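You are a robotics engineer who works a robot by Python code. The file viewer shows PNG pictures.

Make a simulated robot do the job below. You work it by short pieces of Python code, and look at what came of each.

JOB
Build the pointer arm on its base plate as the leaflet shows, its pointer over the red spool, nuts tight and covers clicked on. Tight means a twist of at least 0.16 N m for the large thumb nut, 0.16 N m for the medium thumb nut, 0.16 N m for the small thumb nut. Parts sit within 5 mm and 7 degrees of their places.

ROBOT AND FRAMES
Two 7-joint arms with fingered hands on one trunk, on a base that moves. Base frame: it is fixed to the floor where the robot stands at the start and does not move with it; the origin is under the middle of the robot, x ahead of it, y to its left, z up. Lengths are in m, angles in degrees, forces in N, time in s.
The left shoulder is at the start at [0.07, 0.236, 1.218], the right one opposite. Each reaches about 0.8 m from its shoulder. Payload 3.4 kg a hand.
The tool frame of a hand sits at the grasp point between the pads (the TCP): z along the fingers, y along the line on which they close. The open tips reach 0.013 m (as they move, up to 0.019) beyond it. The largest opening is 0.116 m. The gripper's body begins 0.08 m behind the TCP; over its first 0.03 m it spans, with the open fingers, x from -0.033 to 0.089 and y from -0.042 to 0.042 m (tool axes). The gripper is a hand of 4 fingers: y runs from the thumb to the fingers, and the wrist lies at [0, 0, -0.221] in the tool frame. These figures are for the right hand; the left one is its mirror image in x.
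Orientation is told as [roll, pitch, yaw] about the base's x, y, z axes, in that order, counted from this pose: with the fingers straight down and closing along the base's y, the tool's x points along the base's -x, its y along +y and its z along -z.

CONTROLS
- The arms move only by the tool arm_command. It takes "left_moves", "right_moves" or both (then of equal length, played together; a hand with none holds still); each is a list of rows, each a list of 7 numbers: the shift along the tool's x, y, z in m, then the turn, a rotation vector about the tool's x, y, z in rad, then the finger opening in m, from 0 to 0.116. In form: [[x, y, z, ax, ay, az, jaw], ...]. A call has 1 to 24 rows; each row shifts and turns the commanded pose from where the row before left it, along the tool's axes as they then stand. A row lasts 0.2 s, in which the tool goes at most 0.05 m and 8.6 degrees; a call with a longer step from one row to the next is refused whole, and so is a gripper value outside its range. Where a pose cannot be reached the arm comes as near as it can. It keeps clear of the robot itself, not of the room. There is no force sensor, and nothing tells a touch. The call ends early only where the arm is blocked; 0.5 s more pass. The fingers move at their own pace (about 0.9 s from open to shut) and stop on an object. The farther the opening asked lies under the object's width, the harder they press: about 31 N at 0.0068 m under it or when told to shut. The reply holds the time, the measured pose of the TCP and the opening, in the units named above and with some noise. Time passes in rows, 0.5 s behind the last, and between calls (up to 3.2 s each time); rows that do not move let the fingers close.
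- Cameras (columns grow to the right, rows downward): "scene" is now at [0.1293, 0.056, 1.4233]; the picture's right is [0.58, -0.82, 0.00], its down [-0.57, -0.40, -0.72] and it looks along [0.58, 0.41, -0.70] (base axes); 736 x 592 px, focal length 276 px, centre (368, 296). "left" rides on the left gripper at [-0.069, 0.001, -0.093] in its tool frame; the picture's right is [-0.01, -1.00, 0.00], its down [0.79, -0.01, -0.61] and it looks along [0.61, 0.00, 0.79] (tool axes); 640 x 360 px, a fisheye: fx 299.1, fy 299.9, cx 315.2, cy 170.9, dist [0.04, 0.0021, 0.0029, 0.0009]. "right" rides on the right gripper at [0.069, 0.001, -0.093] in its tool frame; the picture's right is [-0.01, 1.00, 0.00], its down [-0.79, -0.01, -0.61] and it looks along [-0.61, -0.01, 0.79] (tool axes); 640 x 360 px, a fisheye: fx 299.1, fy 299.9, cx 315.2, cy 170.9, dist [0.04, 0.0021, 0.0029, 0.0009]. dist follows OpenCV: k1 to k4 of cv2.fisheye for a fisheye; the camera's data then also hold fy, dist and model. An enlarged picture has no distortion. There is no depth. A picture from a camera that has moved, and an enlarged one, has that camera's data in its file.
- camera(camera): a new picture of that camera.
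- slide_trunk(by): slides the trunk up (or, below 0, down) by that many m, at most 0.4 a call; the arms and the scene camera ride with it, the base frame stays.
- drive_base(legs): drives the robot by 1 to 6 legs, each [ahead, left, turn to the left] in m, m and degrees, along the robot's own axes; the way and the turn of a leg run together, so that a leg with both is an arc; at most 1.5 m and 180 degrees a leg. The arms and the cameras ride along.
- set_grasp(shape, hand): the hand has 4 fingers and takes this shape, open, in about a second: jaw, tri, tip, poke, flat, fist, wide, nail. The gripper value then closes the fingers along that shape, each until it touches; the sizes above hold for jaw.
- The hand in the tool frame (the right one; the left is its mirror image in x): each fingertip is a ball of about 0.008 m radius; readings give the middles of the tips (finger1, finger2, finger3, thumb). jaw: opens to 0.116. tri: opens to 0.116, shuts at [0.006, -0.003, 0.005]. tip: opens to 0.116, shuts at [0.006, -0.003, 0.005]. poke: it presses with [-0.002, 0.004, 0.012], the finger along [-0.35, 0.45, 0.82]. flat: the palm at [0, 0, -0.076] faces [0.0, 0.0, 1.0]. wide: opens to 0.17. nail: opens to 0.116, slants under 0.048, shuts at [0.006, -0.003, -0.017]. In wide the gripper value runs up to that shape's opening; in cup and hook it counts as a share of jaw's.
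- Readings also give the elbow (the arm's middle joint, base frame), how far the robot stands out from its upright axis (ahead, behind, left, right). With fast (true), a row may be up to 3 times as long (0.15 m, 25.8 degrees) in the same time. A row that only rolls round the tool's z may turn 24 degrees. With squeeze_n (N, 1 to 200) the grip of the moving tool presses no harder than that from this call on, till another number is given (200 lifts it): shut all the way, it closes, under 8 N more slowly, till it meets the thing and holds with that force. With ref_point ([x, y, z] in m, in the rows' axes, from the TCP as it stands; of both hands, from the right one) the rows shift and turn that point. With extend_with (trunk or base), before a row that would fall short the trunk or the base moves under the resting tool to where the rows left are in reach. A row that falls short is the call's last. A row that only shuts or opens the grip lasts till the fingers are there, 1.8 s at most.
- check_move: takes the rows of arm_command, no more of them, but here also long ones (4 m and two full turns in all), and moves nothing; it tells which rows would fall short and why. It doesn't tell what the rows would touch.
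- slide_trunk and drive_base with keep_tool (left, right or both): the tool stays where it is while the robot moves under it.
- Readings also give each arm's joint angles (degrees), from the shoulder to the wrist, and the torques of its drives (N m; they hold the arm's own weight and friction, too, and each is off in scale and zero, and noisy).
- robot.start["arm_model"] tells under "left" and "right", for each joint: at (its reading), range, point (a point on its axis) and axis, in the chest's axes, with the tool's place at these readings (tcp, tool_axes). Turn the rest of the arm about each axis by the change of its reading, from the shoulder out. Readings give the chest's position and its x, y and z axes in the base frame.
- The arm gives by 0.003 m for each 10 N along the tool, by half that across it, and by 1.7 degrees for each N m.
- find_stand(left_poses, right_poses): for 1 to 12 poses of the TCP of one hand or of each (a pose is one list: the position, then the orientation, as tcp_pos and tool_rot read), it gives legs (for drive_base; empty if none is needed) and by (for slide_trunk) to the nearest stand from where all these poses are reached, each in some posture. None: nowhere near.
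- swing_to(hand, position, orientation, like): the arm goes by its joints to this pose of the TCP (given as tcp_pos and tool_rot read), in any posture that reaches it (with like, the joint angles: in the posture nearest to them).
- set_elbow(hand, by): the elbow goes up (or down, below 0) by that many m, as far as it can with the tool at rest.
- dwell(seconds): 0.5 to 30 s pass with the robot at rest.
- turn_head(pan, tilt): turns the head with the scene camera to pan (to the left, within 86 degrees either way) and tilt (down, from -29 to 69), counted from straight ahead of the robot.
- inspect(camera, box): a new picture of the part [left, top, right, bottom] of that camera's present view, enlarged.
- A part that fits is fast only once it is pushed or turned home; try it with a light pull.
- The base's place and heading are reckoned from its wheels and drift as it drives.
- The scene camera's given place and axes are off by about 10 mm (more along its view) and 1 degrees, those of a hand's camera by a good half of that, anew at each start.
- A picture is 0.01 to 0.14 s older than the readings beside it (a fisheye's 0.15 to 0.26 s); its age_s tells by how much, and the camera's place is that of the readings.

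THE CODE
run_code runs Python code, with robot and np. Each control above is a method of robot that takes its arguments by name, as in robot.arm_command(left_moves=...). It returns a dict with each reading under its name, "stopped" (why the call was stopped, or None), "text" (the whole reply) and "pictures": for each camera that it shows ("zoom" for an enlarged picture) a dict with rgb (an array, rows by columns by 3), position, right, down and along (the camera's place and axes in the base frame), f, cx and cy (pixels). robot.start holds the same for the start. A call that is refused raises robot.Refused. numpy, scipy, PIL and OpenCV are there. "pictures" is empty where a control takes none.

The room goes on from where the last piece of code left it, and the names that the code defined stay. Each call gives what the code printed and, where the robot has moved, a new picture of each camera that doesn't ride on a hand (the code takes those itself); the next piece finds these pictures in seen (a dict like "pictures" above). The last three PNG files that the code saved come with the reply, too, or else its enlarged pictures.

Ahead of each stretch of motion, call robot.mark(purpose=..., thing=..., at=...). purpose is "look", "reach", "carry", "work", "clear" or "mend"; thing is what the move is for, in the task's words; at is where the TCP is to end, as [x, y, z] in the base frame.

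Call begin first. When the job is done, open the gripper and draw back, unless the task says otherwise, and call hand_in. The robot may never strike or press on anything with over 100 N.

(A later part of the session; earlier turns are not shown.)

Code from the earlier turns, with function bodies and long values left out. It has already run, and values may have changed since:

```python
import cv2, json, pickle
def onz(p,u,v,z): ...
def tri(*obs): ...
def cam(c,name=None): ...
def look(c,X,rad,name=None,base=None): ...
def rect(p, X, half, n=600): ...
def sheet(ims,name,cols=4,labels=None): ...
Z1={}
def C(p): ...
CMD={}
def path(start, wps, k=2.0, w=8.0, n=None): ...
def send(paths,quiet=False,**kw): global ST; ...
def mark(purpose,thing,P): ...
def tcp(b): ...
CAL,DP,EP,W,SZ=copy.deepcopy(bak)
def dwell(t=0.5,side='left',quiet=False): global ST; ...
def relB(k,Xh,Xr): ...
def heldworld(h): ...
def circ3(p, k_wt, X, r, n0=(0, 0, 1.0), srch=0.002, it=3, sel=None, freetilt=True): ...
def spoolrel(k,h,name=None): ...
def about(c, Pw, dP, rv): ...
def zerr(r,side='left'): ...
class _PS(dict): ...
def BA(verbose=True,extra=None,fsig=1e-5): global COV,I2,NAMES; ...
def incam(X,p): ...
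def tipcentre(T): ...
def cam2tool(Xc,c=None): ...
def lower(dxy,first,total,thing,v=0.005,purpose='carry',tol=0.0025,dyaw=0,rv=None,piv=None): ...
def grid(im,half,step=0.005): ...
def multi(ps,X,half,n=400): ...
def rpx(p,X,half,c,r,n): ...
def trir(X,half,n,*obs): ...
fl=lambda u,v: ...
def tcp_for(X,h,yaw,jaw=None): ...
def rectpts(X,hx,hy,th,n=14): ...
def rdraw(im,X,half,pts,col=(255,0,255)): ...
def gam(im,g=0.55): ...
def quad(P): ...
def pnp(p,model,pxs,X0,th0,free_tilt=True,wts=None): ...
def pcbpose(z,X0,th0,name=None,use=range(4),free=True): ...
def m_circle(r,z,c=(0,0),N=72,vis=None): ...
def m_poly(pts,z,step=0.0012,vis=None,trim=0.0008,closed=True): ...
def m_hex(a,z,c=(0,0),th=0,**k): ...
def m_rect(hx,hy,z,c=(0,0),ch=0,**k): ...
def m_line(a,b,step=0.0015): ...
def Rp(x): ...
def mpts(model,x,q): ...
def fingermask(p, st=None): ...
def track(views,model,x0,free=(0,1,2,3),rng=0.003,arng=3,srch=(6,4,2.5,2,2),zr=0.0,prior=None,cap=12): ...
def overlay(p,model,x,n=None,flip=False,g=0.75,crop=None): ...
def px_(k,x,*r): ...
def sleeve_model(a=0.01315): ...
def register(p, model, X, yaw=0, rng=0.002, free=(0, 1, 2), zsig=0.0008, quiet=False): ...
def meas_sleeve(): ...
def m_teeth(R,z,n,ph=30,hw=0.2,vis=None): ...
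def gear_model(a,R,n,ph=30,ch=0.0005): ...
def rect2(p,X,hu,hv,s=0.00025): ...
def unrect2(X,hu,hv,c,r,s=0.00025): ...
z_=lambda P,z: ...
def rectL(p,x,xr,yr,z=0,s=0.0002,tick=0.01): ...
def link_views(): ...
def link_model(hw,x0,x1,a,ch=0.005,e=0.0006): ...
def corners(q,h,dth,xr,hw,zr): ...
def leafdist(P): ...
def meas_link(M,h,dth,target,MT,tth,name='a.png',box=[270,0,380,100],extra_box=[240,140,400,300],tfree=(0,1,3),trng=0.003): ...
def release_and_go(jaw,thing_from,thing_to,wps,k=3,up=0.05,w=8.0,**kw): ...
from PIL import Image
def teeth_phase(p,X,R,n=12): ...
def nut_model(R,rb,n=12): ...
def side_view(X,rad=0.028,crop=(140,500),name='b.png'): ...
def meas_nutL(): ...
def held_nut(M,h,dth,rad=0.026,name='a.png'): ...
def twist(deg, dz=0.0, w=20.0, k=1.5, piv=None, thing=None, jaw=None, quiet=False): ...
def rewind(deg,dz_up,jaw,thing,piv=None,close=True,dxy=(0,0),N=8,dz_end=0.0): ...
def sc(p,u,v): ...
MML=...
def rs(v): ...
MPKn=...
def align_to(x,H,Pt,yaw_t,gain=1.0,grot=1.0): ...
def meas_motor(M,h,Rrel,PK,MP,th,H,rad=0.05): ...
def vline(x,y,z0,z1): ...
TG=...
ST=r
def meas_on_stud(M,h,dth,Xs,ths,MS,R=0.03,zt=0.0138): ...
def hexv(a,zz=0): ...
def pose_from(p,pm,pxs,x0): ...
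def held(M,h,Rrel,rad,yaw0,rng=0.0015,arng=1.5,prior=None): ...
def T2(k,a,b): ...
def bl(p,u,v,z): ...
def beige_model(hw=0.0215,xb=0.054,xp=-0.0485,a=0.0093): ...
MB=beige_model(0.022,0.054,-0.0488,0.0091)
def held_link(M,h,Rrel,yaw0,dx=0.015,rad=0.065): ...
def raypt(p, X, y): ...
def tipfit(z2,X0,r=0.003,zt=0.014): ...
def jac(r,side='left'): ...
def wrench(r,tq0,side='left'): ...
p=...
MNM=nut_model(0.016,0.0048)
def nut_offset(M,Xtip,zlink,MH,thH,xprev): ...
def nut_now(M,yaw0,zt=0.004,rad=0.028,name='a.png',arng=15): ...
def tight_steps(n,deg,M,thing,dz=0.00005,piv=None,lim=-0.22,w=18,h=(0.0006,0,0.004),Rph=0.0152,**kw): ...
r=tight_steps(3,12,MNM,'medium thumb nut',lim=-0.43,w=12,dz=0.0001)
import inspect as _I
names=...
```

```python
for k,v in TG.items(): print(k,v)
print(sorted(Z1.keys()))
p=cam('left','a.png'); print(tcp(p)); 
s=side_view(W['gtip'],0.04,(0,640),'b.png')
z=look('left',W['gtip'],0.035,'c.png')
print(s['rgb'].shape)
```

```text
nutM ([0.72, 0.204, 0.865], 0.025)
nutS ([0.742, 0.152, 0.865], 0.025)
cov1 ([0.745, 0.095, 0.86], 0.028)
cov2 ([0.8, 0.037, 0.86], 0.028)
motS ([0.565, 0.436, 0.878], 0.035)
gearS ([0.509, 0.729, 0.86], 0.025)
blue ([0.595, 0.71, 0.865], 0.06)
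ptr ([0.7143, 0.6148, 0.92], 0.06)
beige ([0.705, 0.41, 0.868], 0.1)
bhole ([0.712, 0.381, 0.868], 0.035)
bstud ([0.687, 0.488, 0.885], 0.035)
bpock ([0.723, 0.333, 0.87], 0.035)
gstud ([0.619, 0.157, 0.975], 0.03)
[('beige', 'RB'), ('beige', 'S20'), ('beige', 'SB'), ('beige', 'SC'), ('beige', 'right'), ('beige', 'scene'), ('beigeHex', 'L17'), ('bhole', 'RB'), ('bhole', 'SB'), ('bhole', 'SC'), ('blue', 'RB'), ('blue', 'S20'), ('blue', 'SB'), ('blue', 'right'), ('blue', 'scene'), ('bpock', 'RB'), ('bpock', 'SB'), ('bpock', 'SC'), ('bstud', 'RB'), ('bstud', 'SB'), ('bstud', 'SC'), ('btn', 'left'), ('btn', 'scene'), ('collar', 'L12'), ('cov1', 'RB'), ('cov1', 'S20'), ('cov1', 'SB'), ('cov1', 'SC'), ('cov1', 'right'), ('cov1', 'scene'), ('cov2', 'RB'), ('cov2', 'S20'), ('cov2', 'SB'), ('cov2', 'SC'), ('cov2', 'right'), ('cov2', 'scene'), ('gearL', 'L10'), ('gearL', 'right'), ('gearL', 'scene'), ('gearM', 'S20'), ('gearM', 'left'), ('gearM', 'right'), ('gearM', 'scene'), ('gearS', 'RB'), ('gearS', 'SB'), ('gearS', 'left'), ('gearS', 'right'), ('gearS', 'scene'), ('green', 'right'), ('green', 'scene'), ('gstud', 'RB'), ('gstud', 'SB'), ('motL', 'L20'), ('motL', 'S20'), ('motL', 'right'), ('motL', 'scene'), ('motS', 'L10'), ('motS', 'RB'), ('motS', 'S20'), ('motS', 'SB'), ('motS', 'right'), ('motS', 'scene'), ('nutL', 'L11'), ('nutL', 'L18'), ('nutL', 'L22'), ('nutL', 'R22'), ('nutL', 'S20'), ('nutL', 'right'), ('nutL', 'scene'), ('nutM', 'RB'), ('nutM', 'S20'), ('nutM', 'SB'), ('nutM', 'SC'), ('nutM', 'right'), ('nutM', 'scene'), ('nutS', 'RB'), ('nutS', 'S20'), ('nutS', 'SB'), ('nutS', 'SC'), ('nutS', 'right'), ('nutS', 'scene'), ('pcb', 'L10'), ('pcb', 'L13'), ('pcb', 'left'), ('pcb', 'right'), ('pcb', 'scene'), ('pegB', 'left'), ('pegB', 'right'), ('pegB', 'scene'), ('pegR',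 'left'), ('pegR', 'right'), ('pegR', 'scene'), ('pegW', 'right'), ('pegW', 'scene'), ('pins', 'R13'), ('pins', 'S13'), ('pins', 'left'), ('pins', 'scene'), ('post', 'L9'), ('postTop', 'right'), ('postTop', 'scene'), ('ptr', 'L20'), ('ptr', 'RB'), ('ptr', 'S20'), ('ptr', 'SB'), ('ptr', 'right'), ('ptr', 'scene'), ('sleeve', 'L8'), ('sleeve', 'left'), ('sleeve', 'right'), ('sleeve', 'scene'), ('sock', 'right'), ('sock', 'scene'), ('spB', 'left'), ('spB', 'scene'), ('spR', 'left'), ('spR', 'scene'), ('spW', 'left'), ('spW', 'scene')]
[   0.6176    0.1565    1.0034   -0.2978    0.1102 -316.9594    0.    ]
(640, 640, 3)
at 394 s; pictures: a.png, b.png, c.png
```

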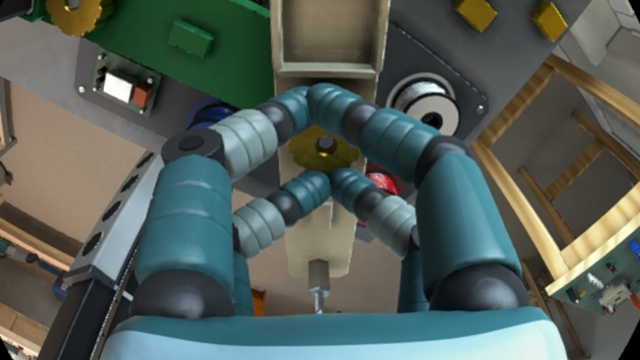

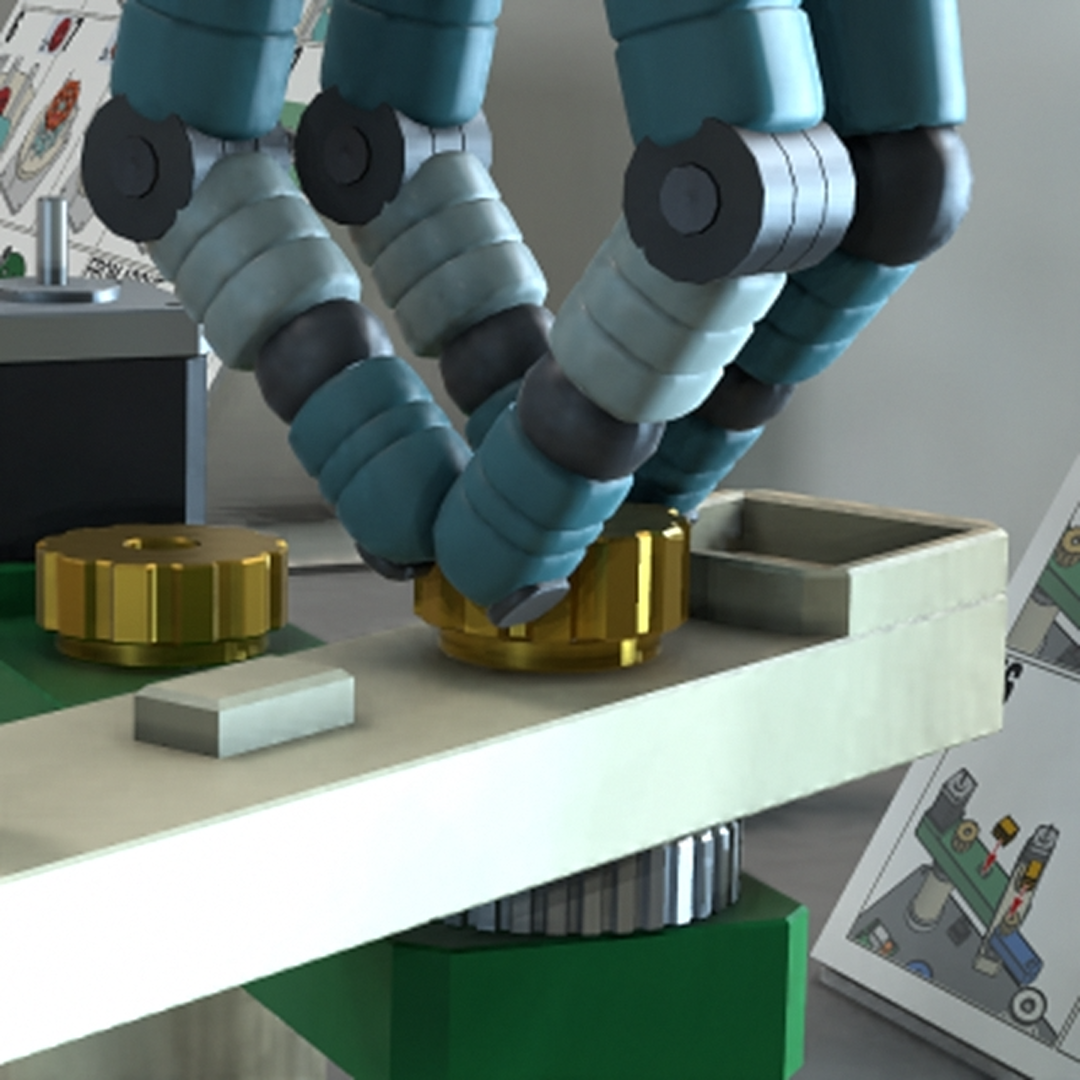

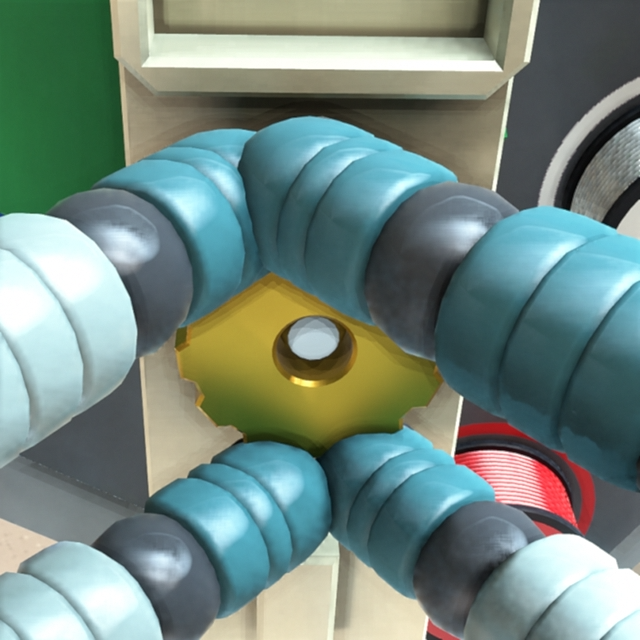

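```python
r=rewind(95,0.0025,0.019,'medium thumb nut',close=False,N=10)
r=dwell(0.5); tq0=r['left_joint torques']; print(r['left_fingertips'])
p=cam('left'); m=tcp(p); print('tcp',np.round(m[:3]*1000,1),m[3:6],'off',np.round((CMD['left']-m)[:3]*1000,1))
xn,z=nut_now(MNM,0,zt=m[2]-0.997)
s=side_view(W['gtip'],0.04,(0,640),'b.png')
x2,mad,us=track([z,s],MNM,xn,free=(0,1,2,3),rng=0,arng=0); px_('two',x2,mad,us)
Image.fromarray(overlay(s,MNM,x2,flip=True)).save('c.png')
```

```text
t 395.7 left at [ 617.5  155.  1003.4] [   0.3    0.2 -222.2] err [-0.6 -0.4  0.9] [ 0.3   0.2  -0.24] open 18.8 q [ 88  63 -88 128  90 -91 -46] tq [8.2, 1.04, 5.61, -0.01, 0.06, -0.08, -0.04] chest z 1.223
dwell t 396.2 err [-0.6 -0.4  1. ] [ 0.3   0.2  -0.34] open 18.8 tq [9.22, 0.63, 5.14, -0.17, -0.02, -0.07, -0.1] chest [0.1926, 0.1002, 1.2231]
[[-0.019, 0.0185, 0.0053], [0.0186, 0.0179, 0.0048], [0.0189, -0.0179, 0.0051], [-0.0188, -0.0173, 0.0048]]
tcp [ 618.1  154.8 1003.7] [   0.2007    0.1624 -222.3354] off [-0.   0.5 -1.2]
nut [618.4  154.32 997.23] yaw -11.11 tilt [0. 0.] 0.5 0.95
in tool [0.5441 0.1445 6.4721] phase in tool 1.2
two [618.   154.67 998.07] yaw -2.44 tilt [0. 0.] 0.53 0.54
at 396 s; pictures: scene, a.png, b.png, c.png
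```

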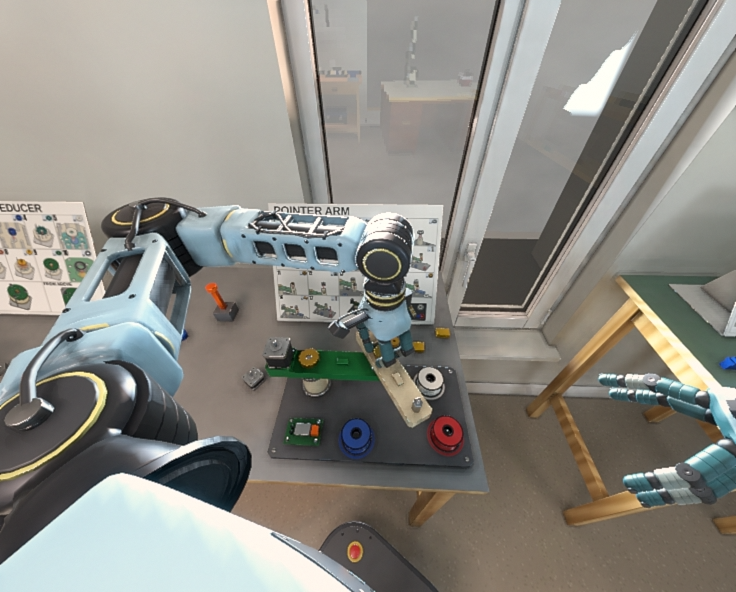

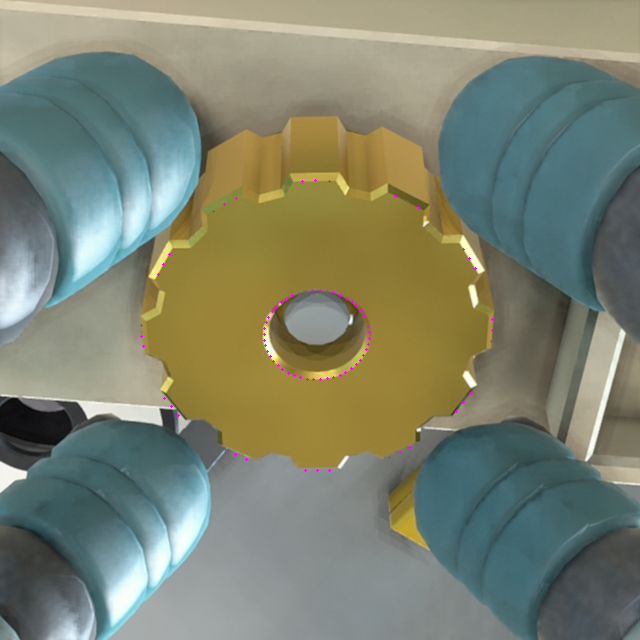

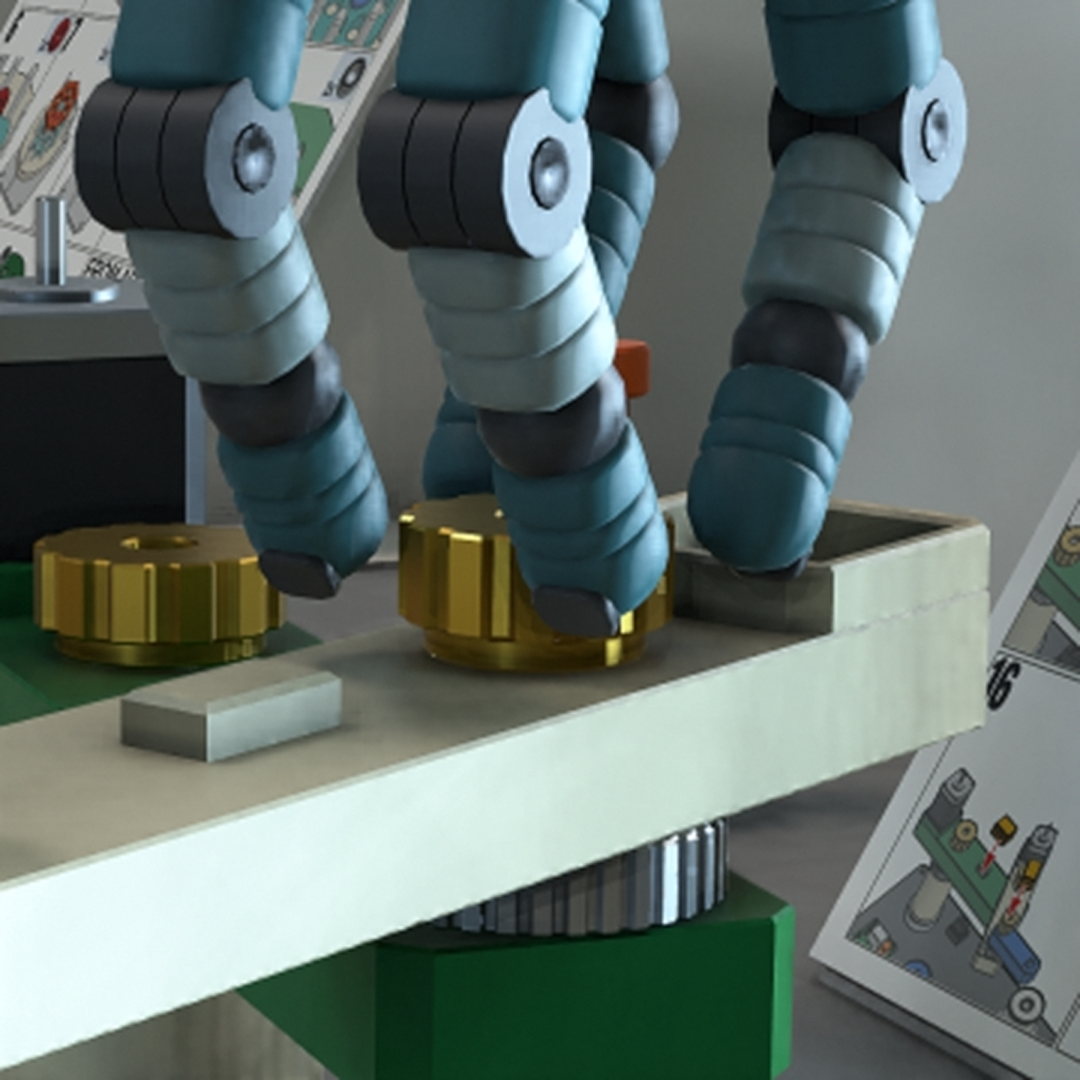

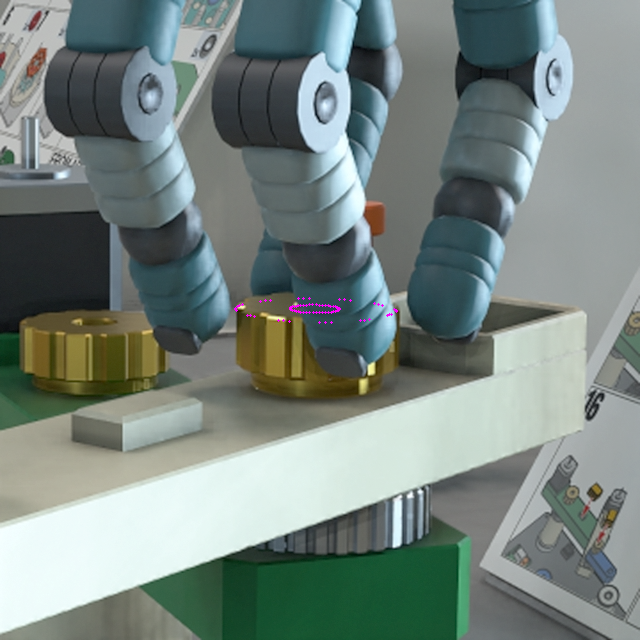

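```python
q=CMD['left'].copy(); q[2]-=0.0052; q[6]=0.0155
mark('reach','medium thumb nut',q)
P=path(CMD['left'],[(q,0.004)],k=1.0); cl=q.copy(); cl[6]=0
r=send({'left':np.vstack([P,q,cl])},squeeze_n=16); print(r['left_fingertips'], wrench(r,tq0))
xn,z=nut_now(MNM,0,zt=0.0015)
s=side_view(W['gtip'],0.04,(0,640),'b.png')
```

```text
t 398.3 left at [618.5 155.4 999.3] [   0.3    0.1 -222.3] err [0.4 0.  2. ] [ 0.3   0.1  -0.34] open 9.5 q [ 88  63 -88 128  89 -90 -47] tq [9.09, 0.49, 5.12, 0.0, -0.05, -0.04, -0.07] chest z 1.2231
[[-0.0192, 0.0116, 0.0043], [0.0191, 0.0069, 0.0031], [0.0182, -0.0069, 0.0024], [-0.0183, -0.0127, 0.0044]] [ 0.11  0.2   0.27 -0.01  0.04 -0.03]
nut [618.88 155.   997.63] yaw -11.11 tilt [0. 0.] 0.48 0.73
in tool [0.2664 0.1657 1.715 ] phase in tool 1.3
at 398 s; pictures: scene, a.png, b.png
```

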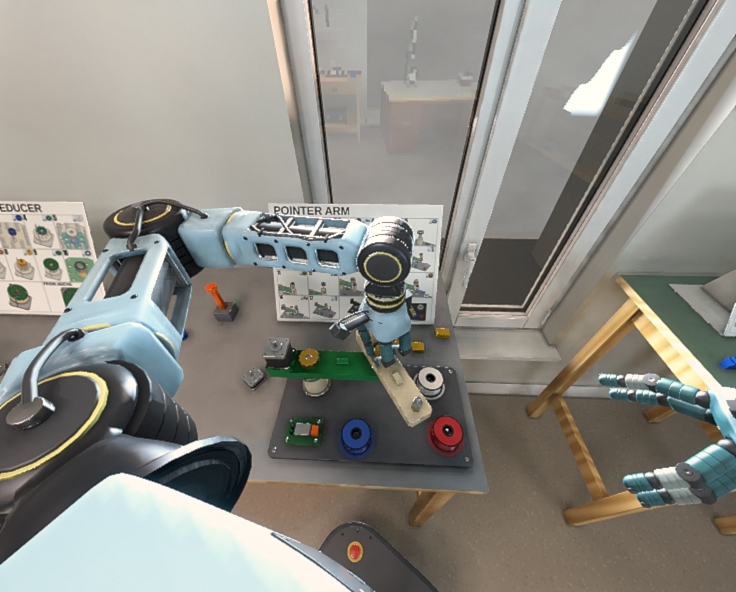

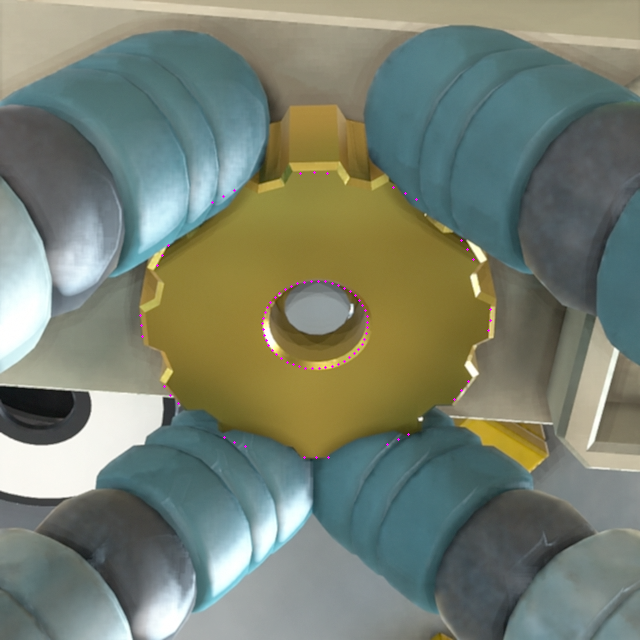

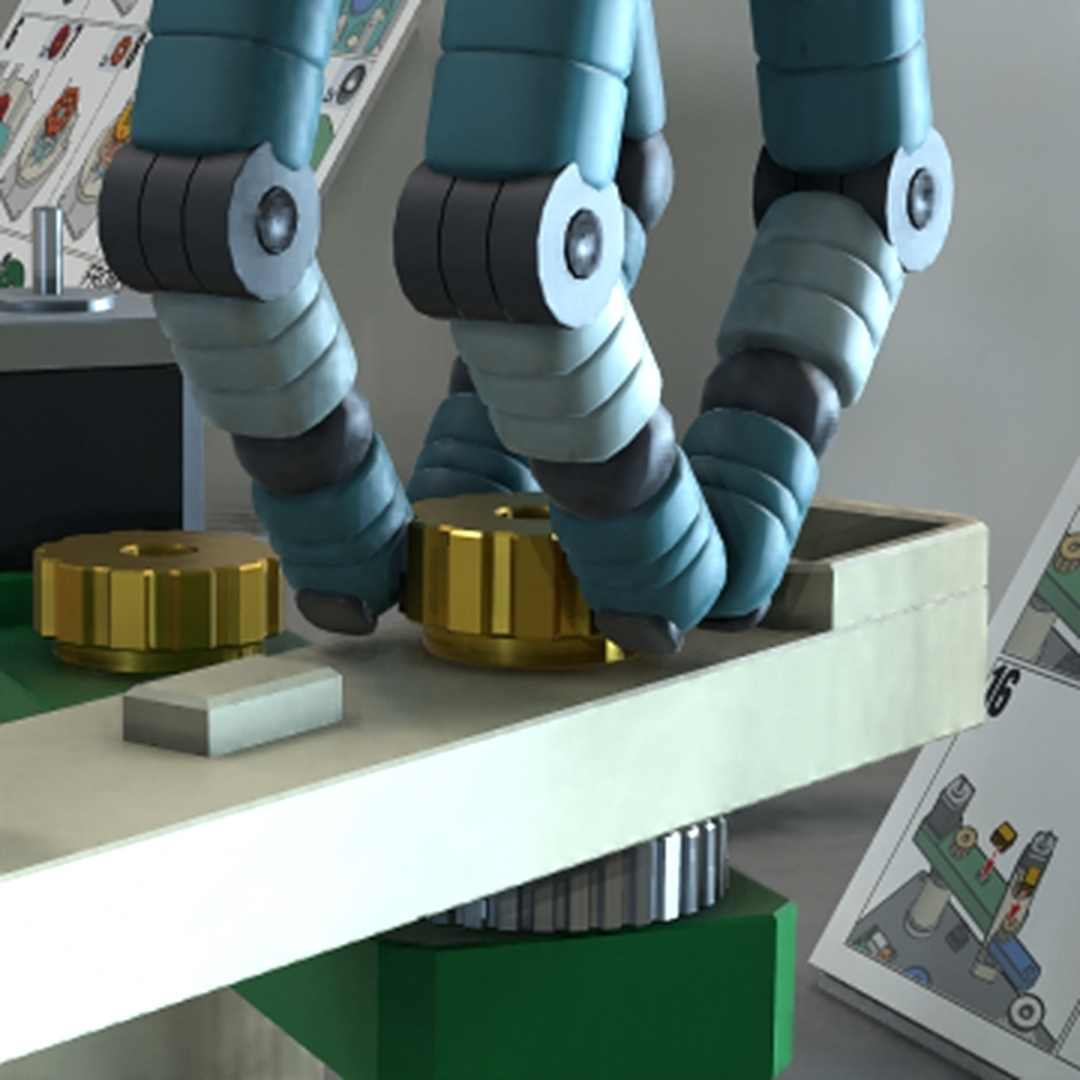

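```python
r=tight_steps(3,8,MNM,'medium thumb nut',dz=0.00003,lim=-0.5,w=8,h=(0.0003,0,0.0017))
print(r['left_fingertips'])
s=side_view(W['gtip'],0.04,(0,640),'b.png')
```

```text
8 j7 -54.5 -0.17 phase in tool 7.9 world -12.1 F [0.06 0.34 0.05 0.01 0.05 0.07] open 0.0085 yaw err -0.04
16 j7 -62.1 -0.33 phase in tool 14.2 world -13.5 F [-0.56 -0.43 -0.81  0.01  0.12  0.24] open 0.0078 yaw err 0.16
24 j7 -69.7 -0.28 phase in tool -9.9 world 14.7 F [-0.8  -1.5  -1.65 -0.03  0.08  0.19] open 0.0068 yaw err 0.56
[[-0.0193, 0.0129, 0.0041], [0.0181, 0.0038, 0.0019], [0.0187, -0.0074, 0.0019], [-0.0209, -0.0062, 0.0019]]
at 401 s; pictures: scene, a.png, b.png
```

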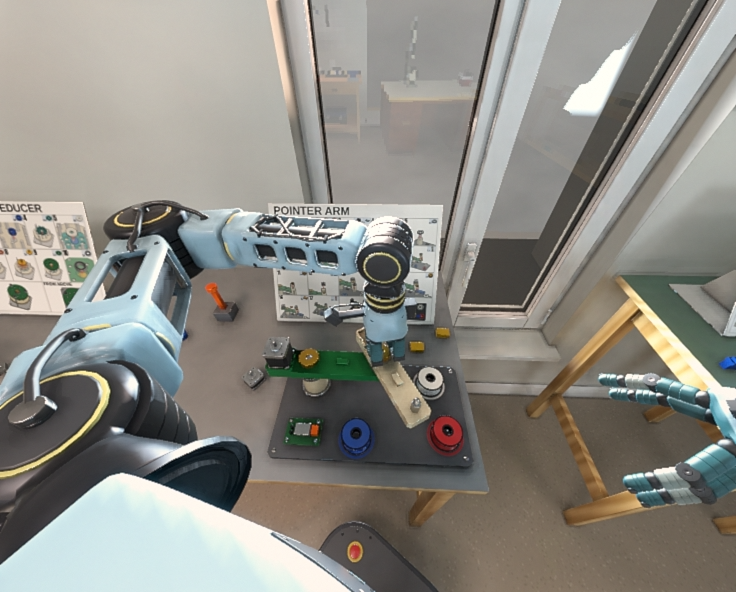

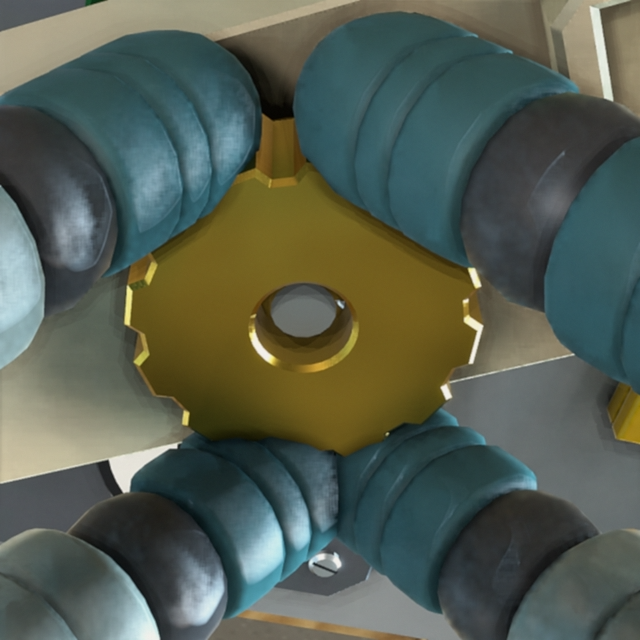

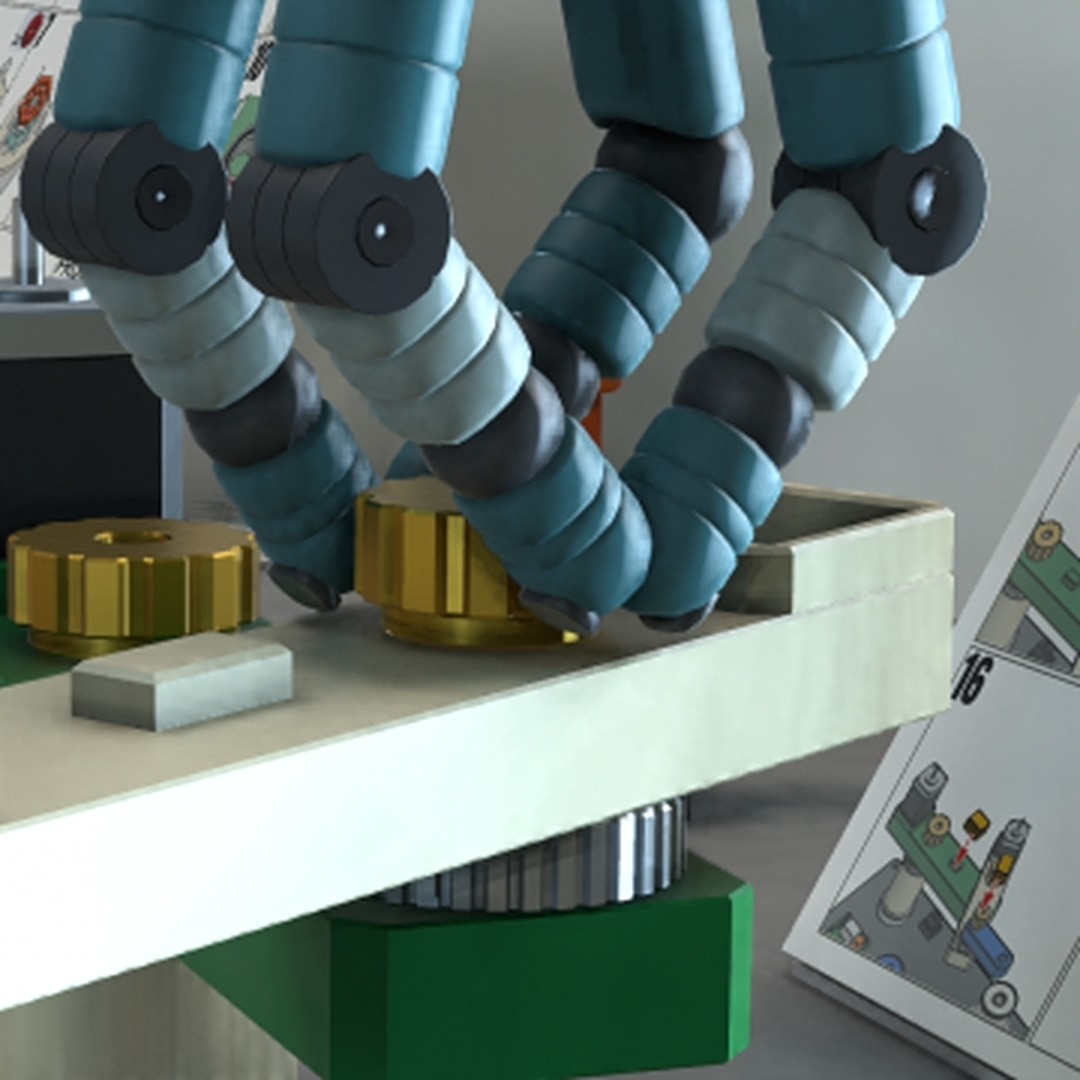

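```python
r=robot.camera(camera='left'); print(r.keys())
t7=[]
for i in range(6):
    r=robot.camera(camera='left')
    if 'left_joint torques' in r: t7.append(r['left_joint torques'][6])
print(t7, r.get('time'))
zs=look('scene',[0.565,0.436,0.87],0.04,'a.png')
sheet([Z1[('motS',k)]['rgb'] for k in ('L10','RB','S20','SB','right','scene')],'b.png') if False else None
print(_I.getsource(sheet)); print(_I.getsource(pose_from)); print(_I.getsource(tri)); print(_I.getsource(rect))
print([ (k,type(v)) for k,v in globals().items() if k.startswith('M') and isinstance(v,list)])
```

```text
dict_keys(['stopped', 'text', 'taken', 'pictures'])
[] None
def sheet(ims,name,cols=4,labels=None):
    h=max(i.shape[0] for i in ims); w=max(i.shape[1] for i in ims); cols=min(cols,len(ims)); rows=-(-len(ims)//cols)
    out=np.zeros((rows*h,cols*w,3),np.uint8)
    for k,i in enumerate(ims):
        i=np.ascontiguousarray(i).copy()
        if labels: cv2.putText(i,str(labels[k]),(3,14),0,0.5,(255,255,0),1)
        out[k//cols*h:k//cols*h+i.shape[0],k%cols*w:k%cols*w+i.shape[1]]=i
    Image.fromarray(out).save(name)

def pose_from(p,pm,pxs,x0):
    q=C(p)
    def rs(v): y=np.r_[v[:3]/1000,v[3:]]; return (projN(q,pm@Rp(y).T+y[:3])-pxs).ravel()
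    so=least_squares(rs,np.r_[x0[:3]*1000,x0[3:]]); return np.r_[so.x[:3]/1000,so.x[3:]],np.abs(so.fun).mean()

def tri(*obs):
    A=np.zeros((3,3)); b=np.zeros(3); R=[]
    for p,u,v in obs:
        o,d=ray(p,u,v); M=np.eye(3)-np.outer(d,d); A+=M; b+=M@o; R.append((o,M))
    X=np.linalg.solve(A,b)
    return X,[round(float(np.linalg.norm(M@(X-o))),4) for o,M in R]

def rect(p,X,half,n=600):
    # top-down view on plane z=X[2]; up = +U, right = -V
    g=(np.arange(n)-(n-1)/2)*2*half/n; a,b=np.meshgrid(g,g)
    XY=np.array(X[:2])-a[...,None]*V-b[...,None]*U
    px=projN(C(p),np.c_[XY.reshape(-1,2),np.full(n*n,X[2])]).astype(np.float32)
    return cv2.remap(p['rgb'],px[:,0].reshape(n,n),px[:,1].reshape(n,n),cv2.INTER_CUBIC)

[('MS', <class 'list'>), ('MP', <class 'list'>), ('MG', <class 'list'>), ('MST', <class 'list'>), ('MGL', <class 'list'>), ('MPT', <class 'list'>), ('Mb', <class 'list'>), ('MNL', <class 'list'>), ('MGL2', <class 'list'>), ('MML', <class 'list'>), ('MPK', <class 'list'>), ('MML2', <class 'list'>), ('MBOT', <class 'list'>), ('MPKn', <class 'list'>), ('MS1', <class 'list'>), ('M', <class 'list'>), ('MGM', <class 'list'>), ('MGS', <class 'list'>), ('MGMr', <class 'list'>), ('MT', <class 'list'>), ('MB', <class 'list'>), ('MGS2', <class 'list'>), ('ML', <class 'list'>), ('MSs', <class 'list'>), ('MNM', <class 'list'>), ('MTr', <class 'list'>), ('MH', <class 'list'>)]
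at 401 s; pictures: a.png
```

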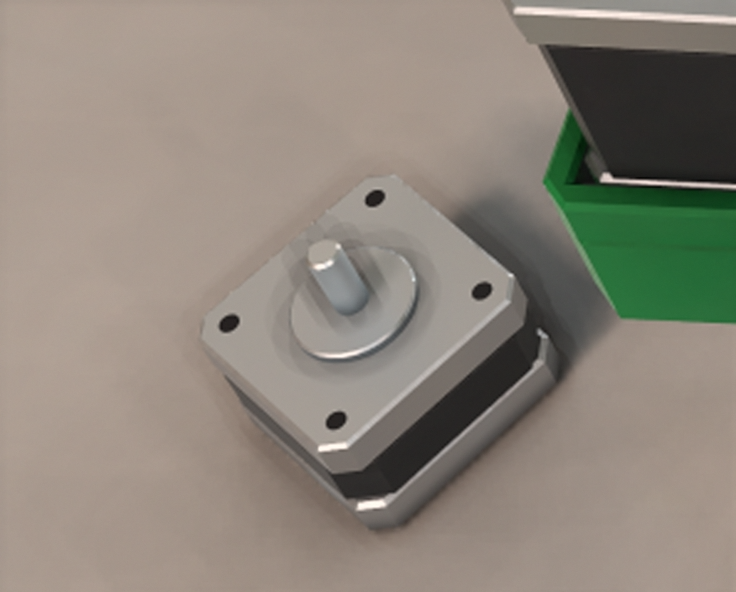

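```python
r=tight_steps(1,9,MNM,'medium thumb nut',dz=0.0008,lim=-0.5,w=8,h=(0.0003,0,0.0017),squeeze_n=30)
print(r['left_fingertips'])
r=dwell(0.5)
s=side_view(W['gtip'],0.04,(0,640),'b.png')
```

```text
9 j7 -79.0 -0.34 phase in tool -0.5 world 15.0 F [-2.27 -0.73 -1.98  0.    0.13  0.25] open 0.0047 yaw err 0.56
[[-0.0188, 0.0098, 0.0031], [0.0183, 0.0002, 0.0002], [0.0194, -0.0059, 0.0021], [-0.0218, -0.0007, -0.0002]]
dwell t 402.8 err [ 0.1 -1.3  3.1] [0.3  0.3  0.66] open 4.7 tq [10.01, 1.41, 6.07, -0.1, -0.69, -0.29, -0.35] chest [0.1923, 0.1, 1.2231]
at 403 s; pictures: scene, a.png, b.png
```

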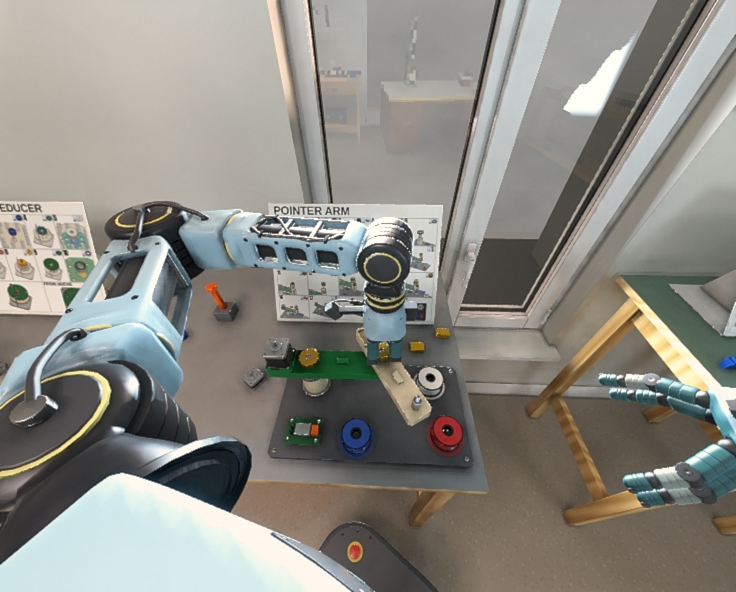

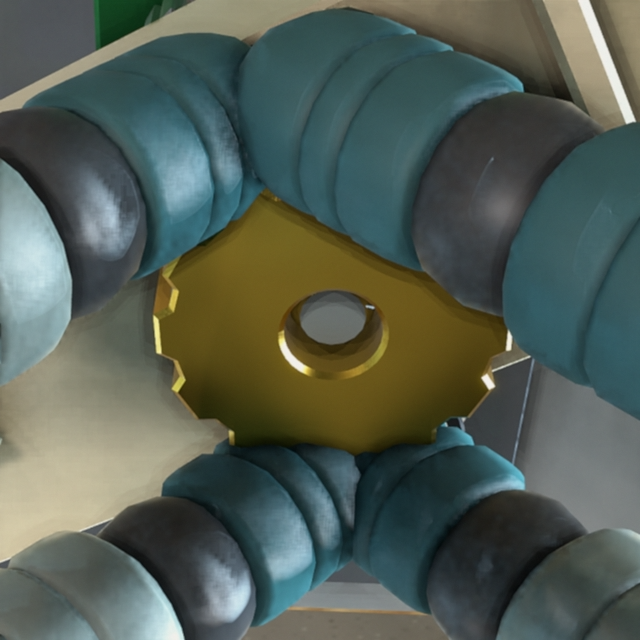

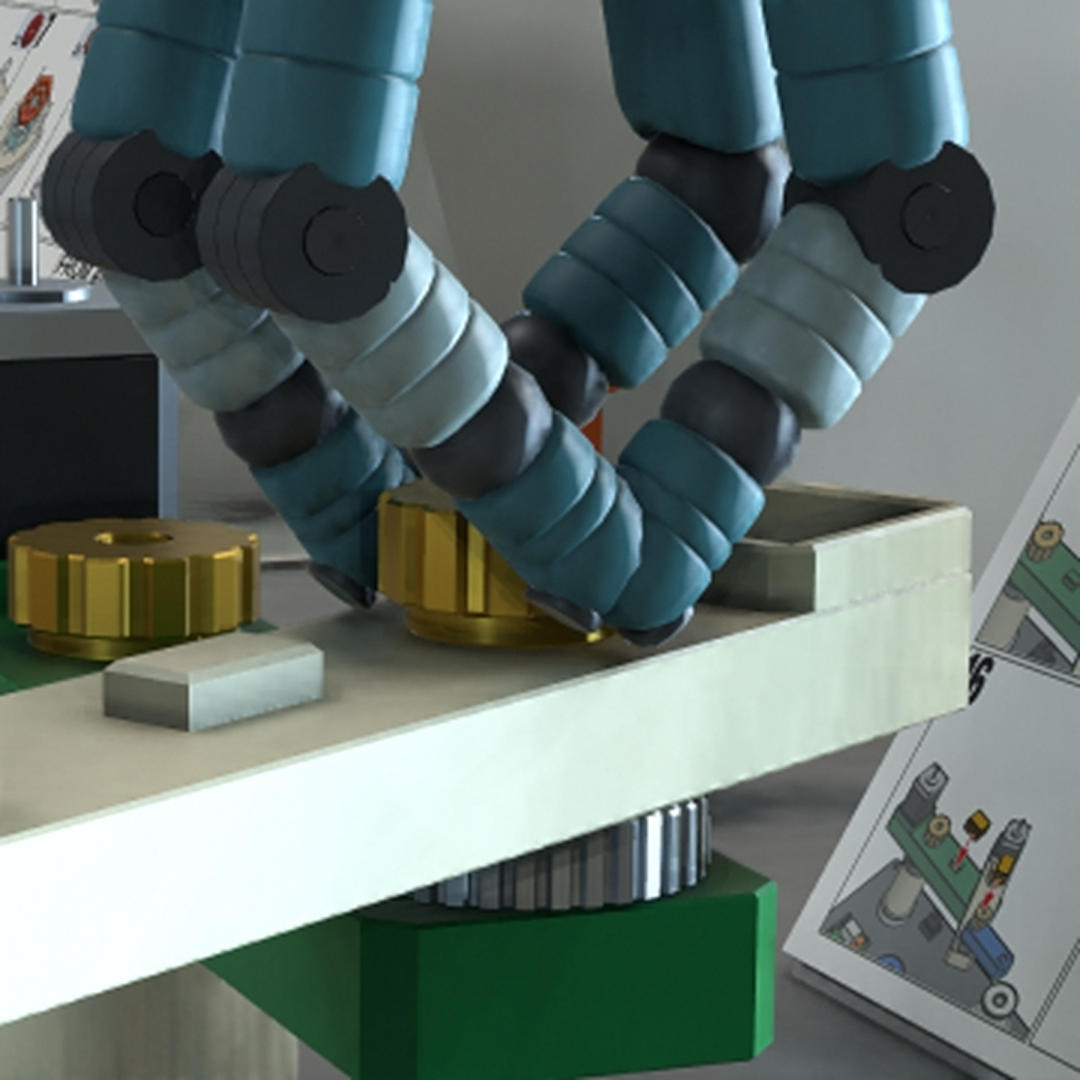

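```python
zs=look('scene',[0.565,0.436,0.87],0.04); Z1[('motS','SC')]=zs
ks=['SC','L10','RB','S20','SB','right','scene']
sheet([cv2.resize(Z1[('motS',k)]['rgb'],None,fx=0.7,fy=0.7) for k in ks],'a.png',cols=4,labels=ks)
for e in MML: print(len(e['P']),np.round(e['P'].min(0)*1000,1),np.round(e['P'].max(0)*1000,1),e['vis'])
print()
for e in MPKn: print(len(e['P']),np.round(e['P'].min(0)*1000,1),np.round(e['P'].max(0)*1000,1),e['vis'])
print()
for e in MB: print(len(e['P']),np.round(e['P'].min(0)*1000,1),np.round(e['P'].max(0)*1000,1),e['vis'])
for z in (0.872,0.877,0.882):
    print(z,[np.round(onz(zs,u,v,z)*1000,1) for u,v in [(375,198),(482,291),(336,420),(229,323)]])
```

```text
16 [-16.8 -16.8   0. ] [-14.2 -14.2   0. ] None
16 [-16.8  14.2   0. ] [-14.2  16.8   0. ] None
16 [ 14.2 -16.8   0. ] [ 16.8 -14.2   0. ] None
16 [14.2 14.2  0. ] [16.8 16.8  0. ] None
128 [-20.3 -20.3   0. ] [20.3 20.3  0. ] None

28 [-18.9 -21.5   7.4] [ 18.9 -21.5   7.4] None
26 [-18.  -24.9   8. ] [ 18.  -24.9   8. ] None
8 [-21.5 -20.4   7.4] [-21.5  -8.7   7.4] None
8 [ 21.5 -20.4   7.4] [21.5 -8.7  7.4] None
8 [-25.5 -19.4   7.4] [-25.5  -8.6   7.4] None
10 [ 25.5 -19.2   7.4] [25.5 -5.8  7.4] None
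53 [-16.  -25.5 -19.5] [ 56.  -25.5 -19.5] None

36 [-19.5 -21.8  -0.3] [ 79.5 -21.8  -0.3] None
36 [-19.5  21.8  -0.3] [79.5 21.8 -0.3] None
54 [-10.8  -9.7   0. ] [10.8  9.7  0. ] None
56 [43. -6.  0.] [65.  6.  0.] out
48 [44. -5.  5.] [64.  5.  5.] None
118 [-66.8 -18.    7.4] [-30.8  18.    7.4] inch
132 [-70.2 -21.4   8. ] [-27.4  21.4   8. ] None
0.872 [array([592. , 438.4, 872. ]), array([581.6, 414.3, 872. ]), array([557.4, 424.4, 872. ]), array([567.7, 448.4, 872. ])]
0.877 [array([589.6, 435.4, 877. ]), array([579.4, 411.5, 877. ]), array([555.4, 421.5, 877. ]), array([565.5, 445.3, 877. ])]
0.882 [array([587.3, 432.4, 882. ]), array([577.1, 408.7, 882. ]), array([553.3, 418.6, 882. ]), array([563.4, 442.2, 882. ])]
at 403 s; pictures: none, as the robot has not moved
```

View a.png

```text
The path a.png is not an absolute path, it should start with `/`. Maybe you meant /a.png?
```

```python
def motor_model(hw,hs,ch,H,rb=0.011):
    M=[m_circle(0.0015,0,c=(a*hs,b*hs),N=16) for a in (-1,1) for b in (-1,1)]
    M+=[m_rect(hw-0.0007,hw-0.0007,0,ch=ch-0.0003)]
    return M
MMS=motor_model(0.0175,0.013,0.003,0.028)
ims=[]
x0=np.r_[0.5725,0.4284,0.877,67,0,0]
for k in ks:
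    p=Z1[('motS',k)]
    try:
        x,mad,us=track(p,MMS,x0,free=(0,1,3),rng=0.006,arng=4); px_(k,x,mad,us); ims.append(overlay(p,MMS,x,n=400,crop=2.0))
    except Exception as e: print(k,e)
sheet(ims,'b.png',cols=4,labels=ks)
```

```text
SC [567.16 424.27 877.  ] yaw 68.84 tilt [0. 0.] 0.39 0.38
L10 [567.64 430.25 877.  ] yaw 68.60 tilt [0. 0.] 0.55 0.27
RB [577.42 430.79 877.  ] yaw 65.20 tilt [0. 0.] 0.74 0.61
S20 [567.18 431.03 877.  ] yaw 67.53 tilt [0. 0.] 0.63 0.39
SB [565.59 427.11 877.  ] yaw 66.56 tilt [0. 0.] 0.54 0.36
right [571.06 422.69 877.  ] yaw 67.82 tilt [0. 0.] 0.53 0.43
scene [565.59 424.54 877.  ] yaw 68.58 tilt [0. 0.] 0.46 0.33
at 403 s; pictures: b.png
```

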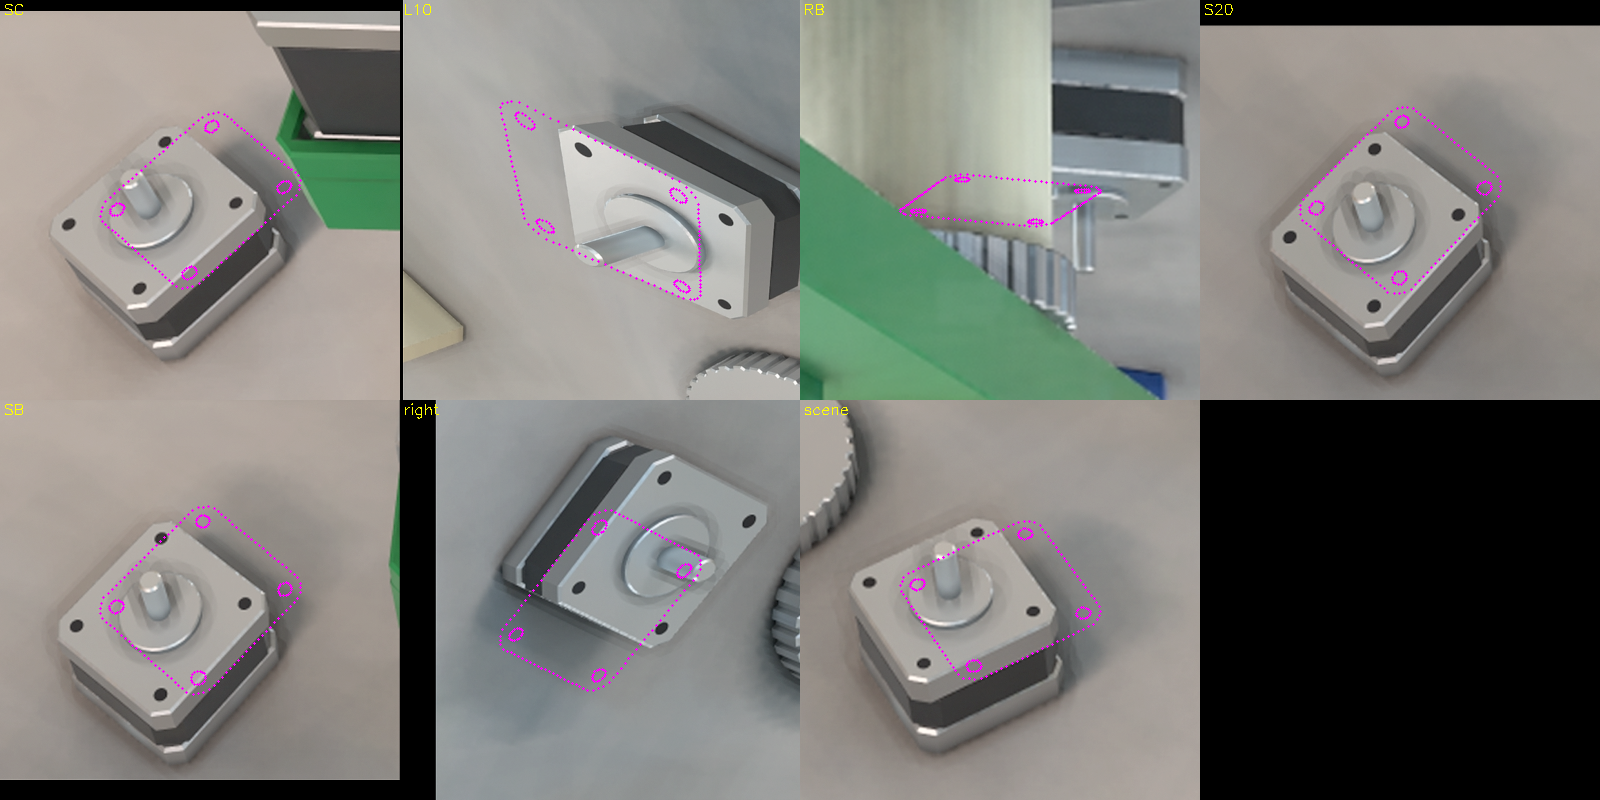

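```python
pts=np.array([onz(C(zs),u,v,0.877) for u,v in [(375,198),(482,291),(336,420),(229,323)]]); print(np.round(pts*1000,1)); c0=pts.mean(0)
ims=[]; x0=np.r_[c0,67,0,0]; res={}
for k in ks:
    p=Z1[('motS',k)]
    try:
        x,mad,us=track(p,MMS,x0,free=(0,1,3),rng=0.004,arng=4); px_(k,x,mad,us); res[k]=x; ims.append(overlay(p,MMS,x,n=400,crop=2.0))
    except Exception as e: print(k,e)
x,mad,us=track([Z1[('motS',k)] for k in ['SC','L10','S20','SB','right','scene']],MMS,res['SC'],free=(0,1,2,3),rng=0.001,arng=0,zr=0.002,srch=(10,6,4,3)); px_('all',x,mad,us); xMS=x
sheet(ims,'b.png',cols=4,labels=ks)
```

```text
[[577.6 440.1 877. ]
 [568.  416.1 877. ]
 [544.1 425.7 877. ]
 [553.5 449.7 877. ]]
SC [560.85 432.76 877.  ] yaw 68.38 tilt [0. 0.] 0.3 0.96
L10 [559.14 433.6  877.  ] yaw 68.42 tilt [0. 0.] 0.55 0.89
RB [560.26 429.12 877.  ] yaw 68.13 tilt [0. 0.] 0.27 0.71
S20 [559.59 434.07 877.  ] yaw 68.42 tilt [0. 0.] 0.5 0.9
SB [559.63 434.05 877.  ] yaw 68.35 tilt [0. 0.] 0.39 0.92
right [560.34 433.1  877.  ] yaw 68.32 tilt [0. 0.] 0.23 1.0
scene [559.81 433.45 877.  ] yaw 68.37 tilt [0. 0.] 0.38 0.93
all [560.68 434.24 875.58] yaw 68.33 tilt [0. 0.] 0.73 0.86
at 403 s; pictures: b.png
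```

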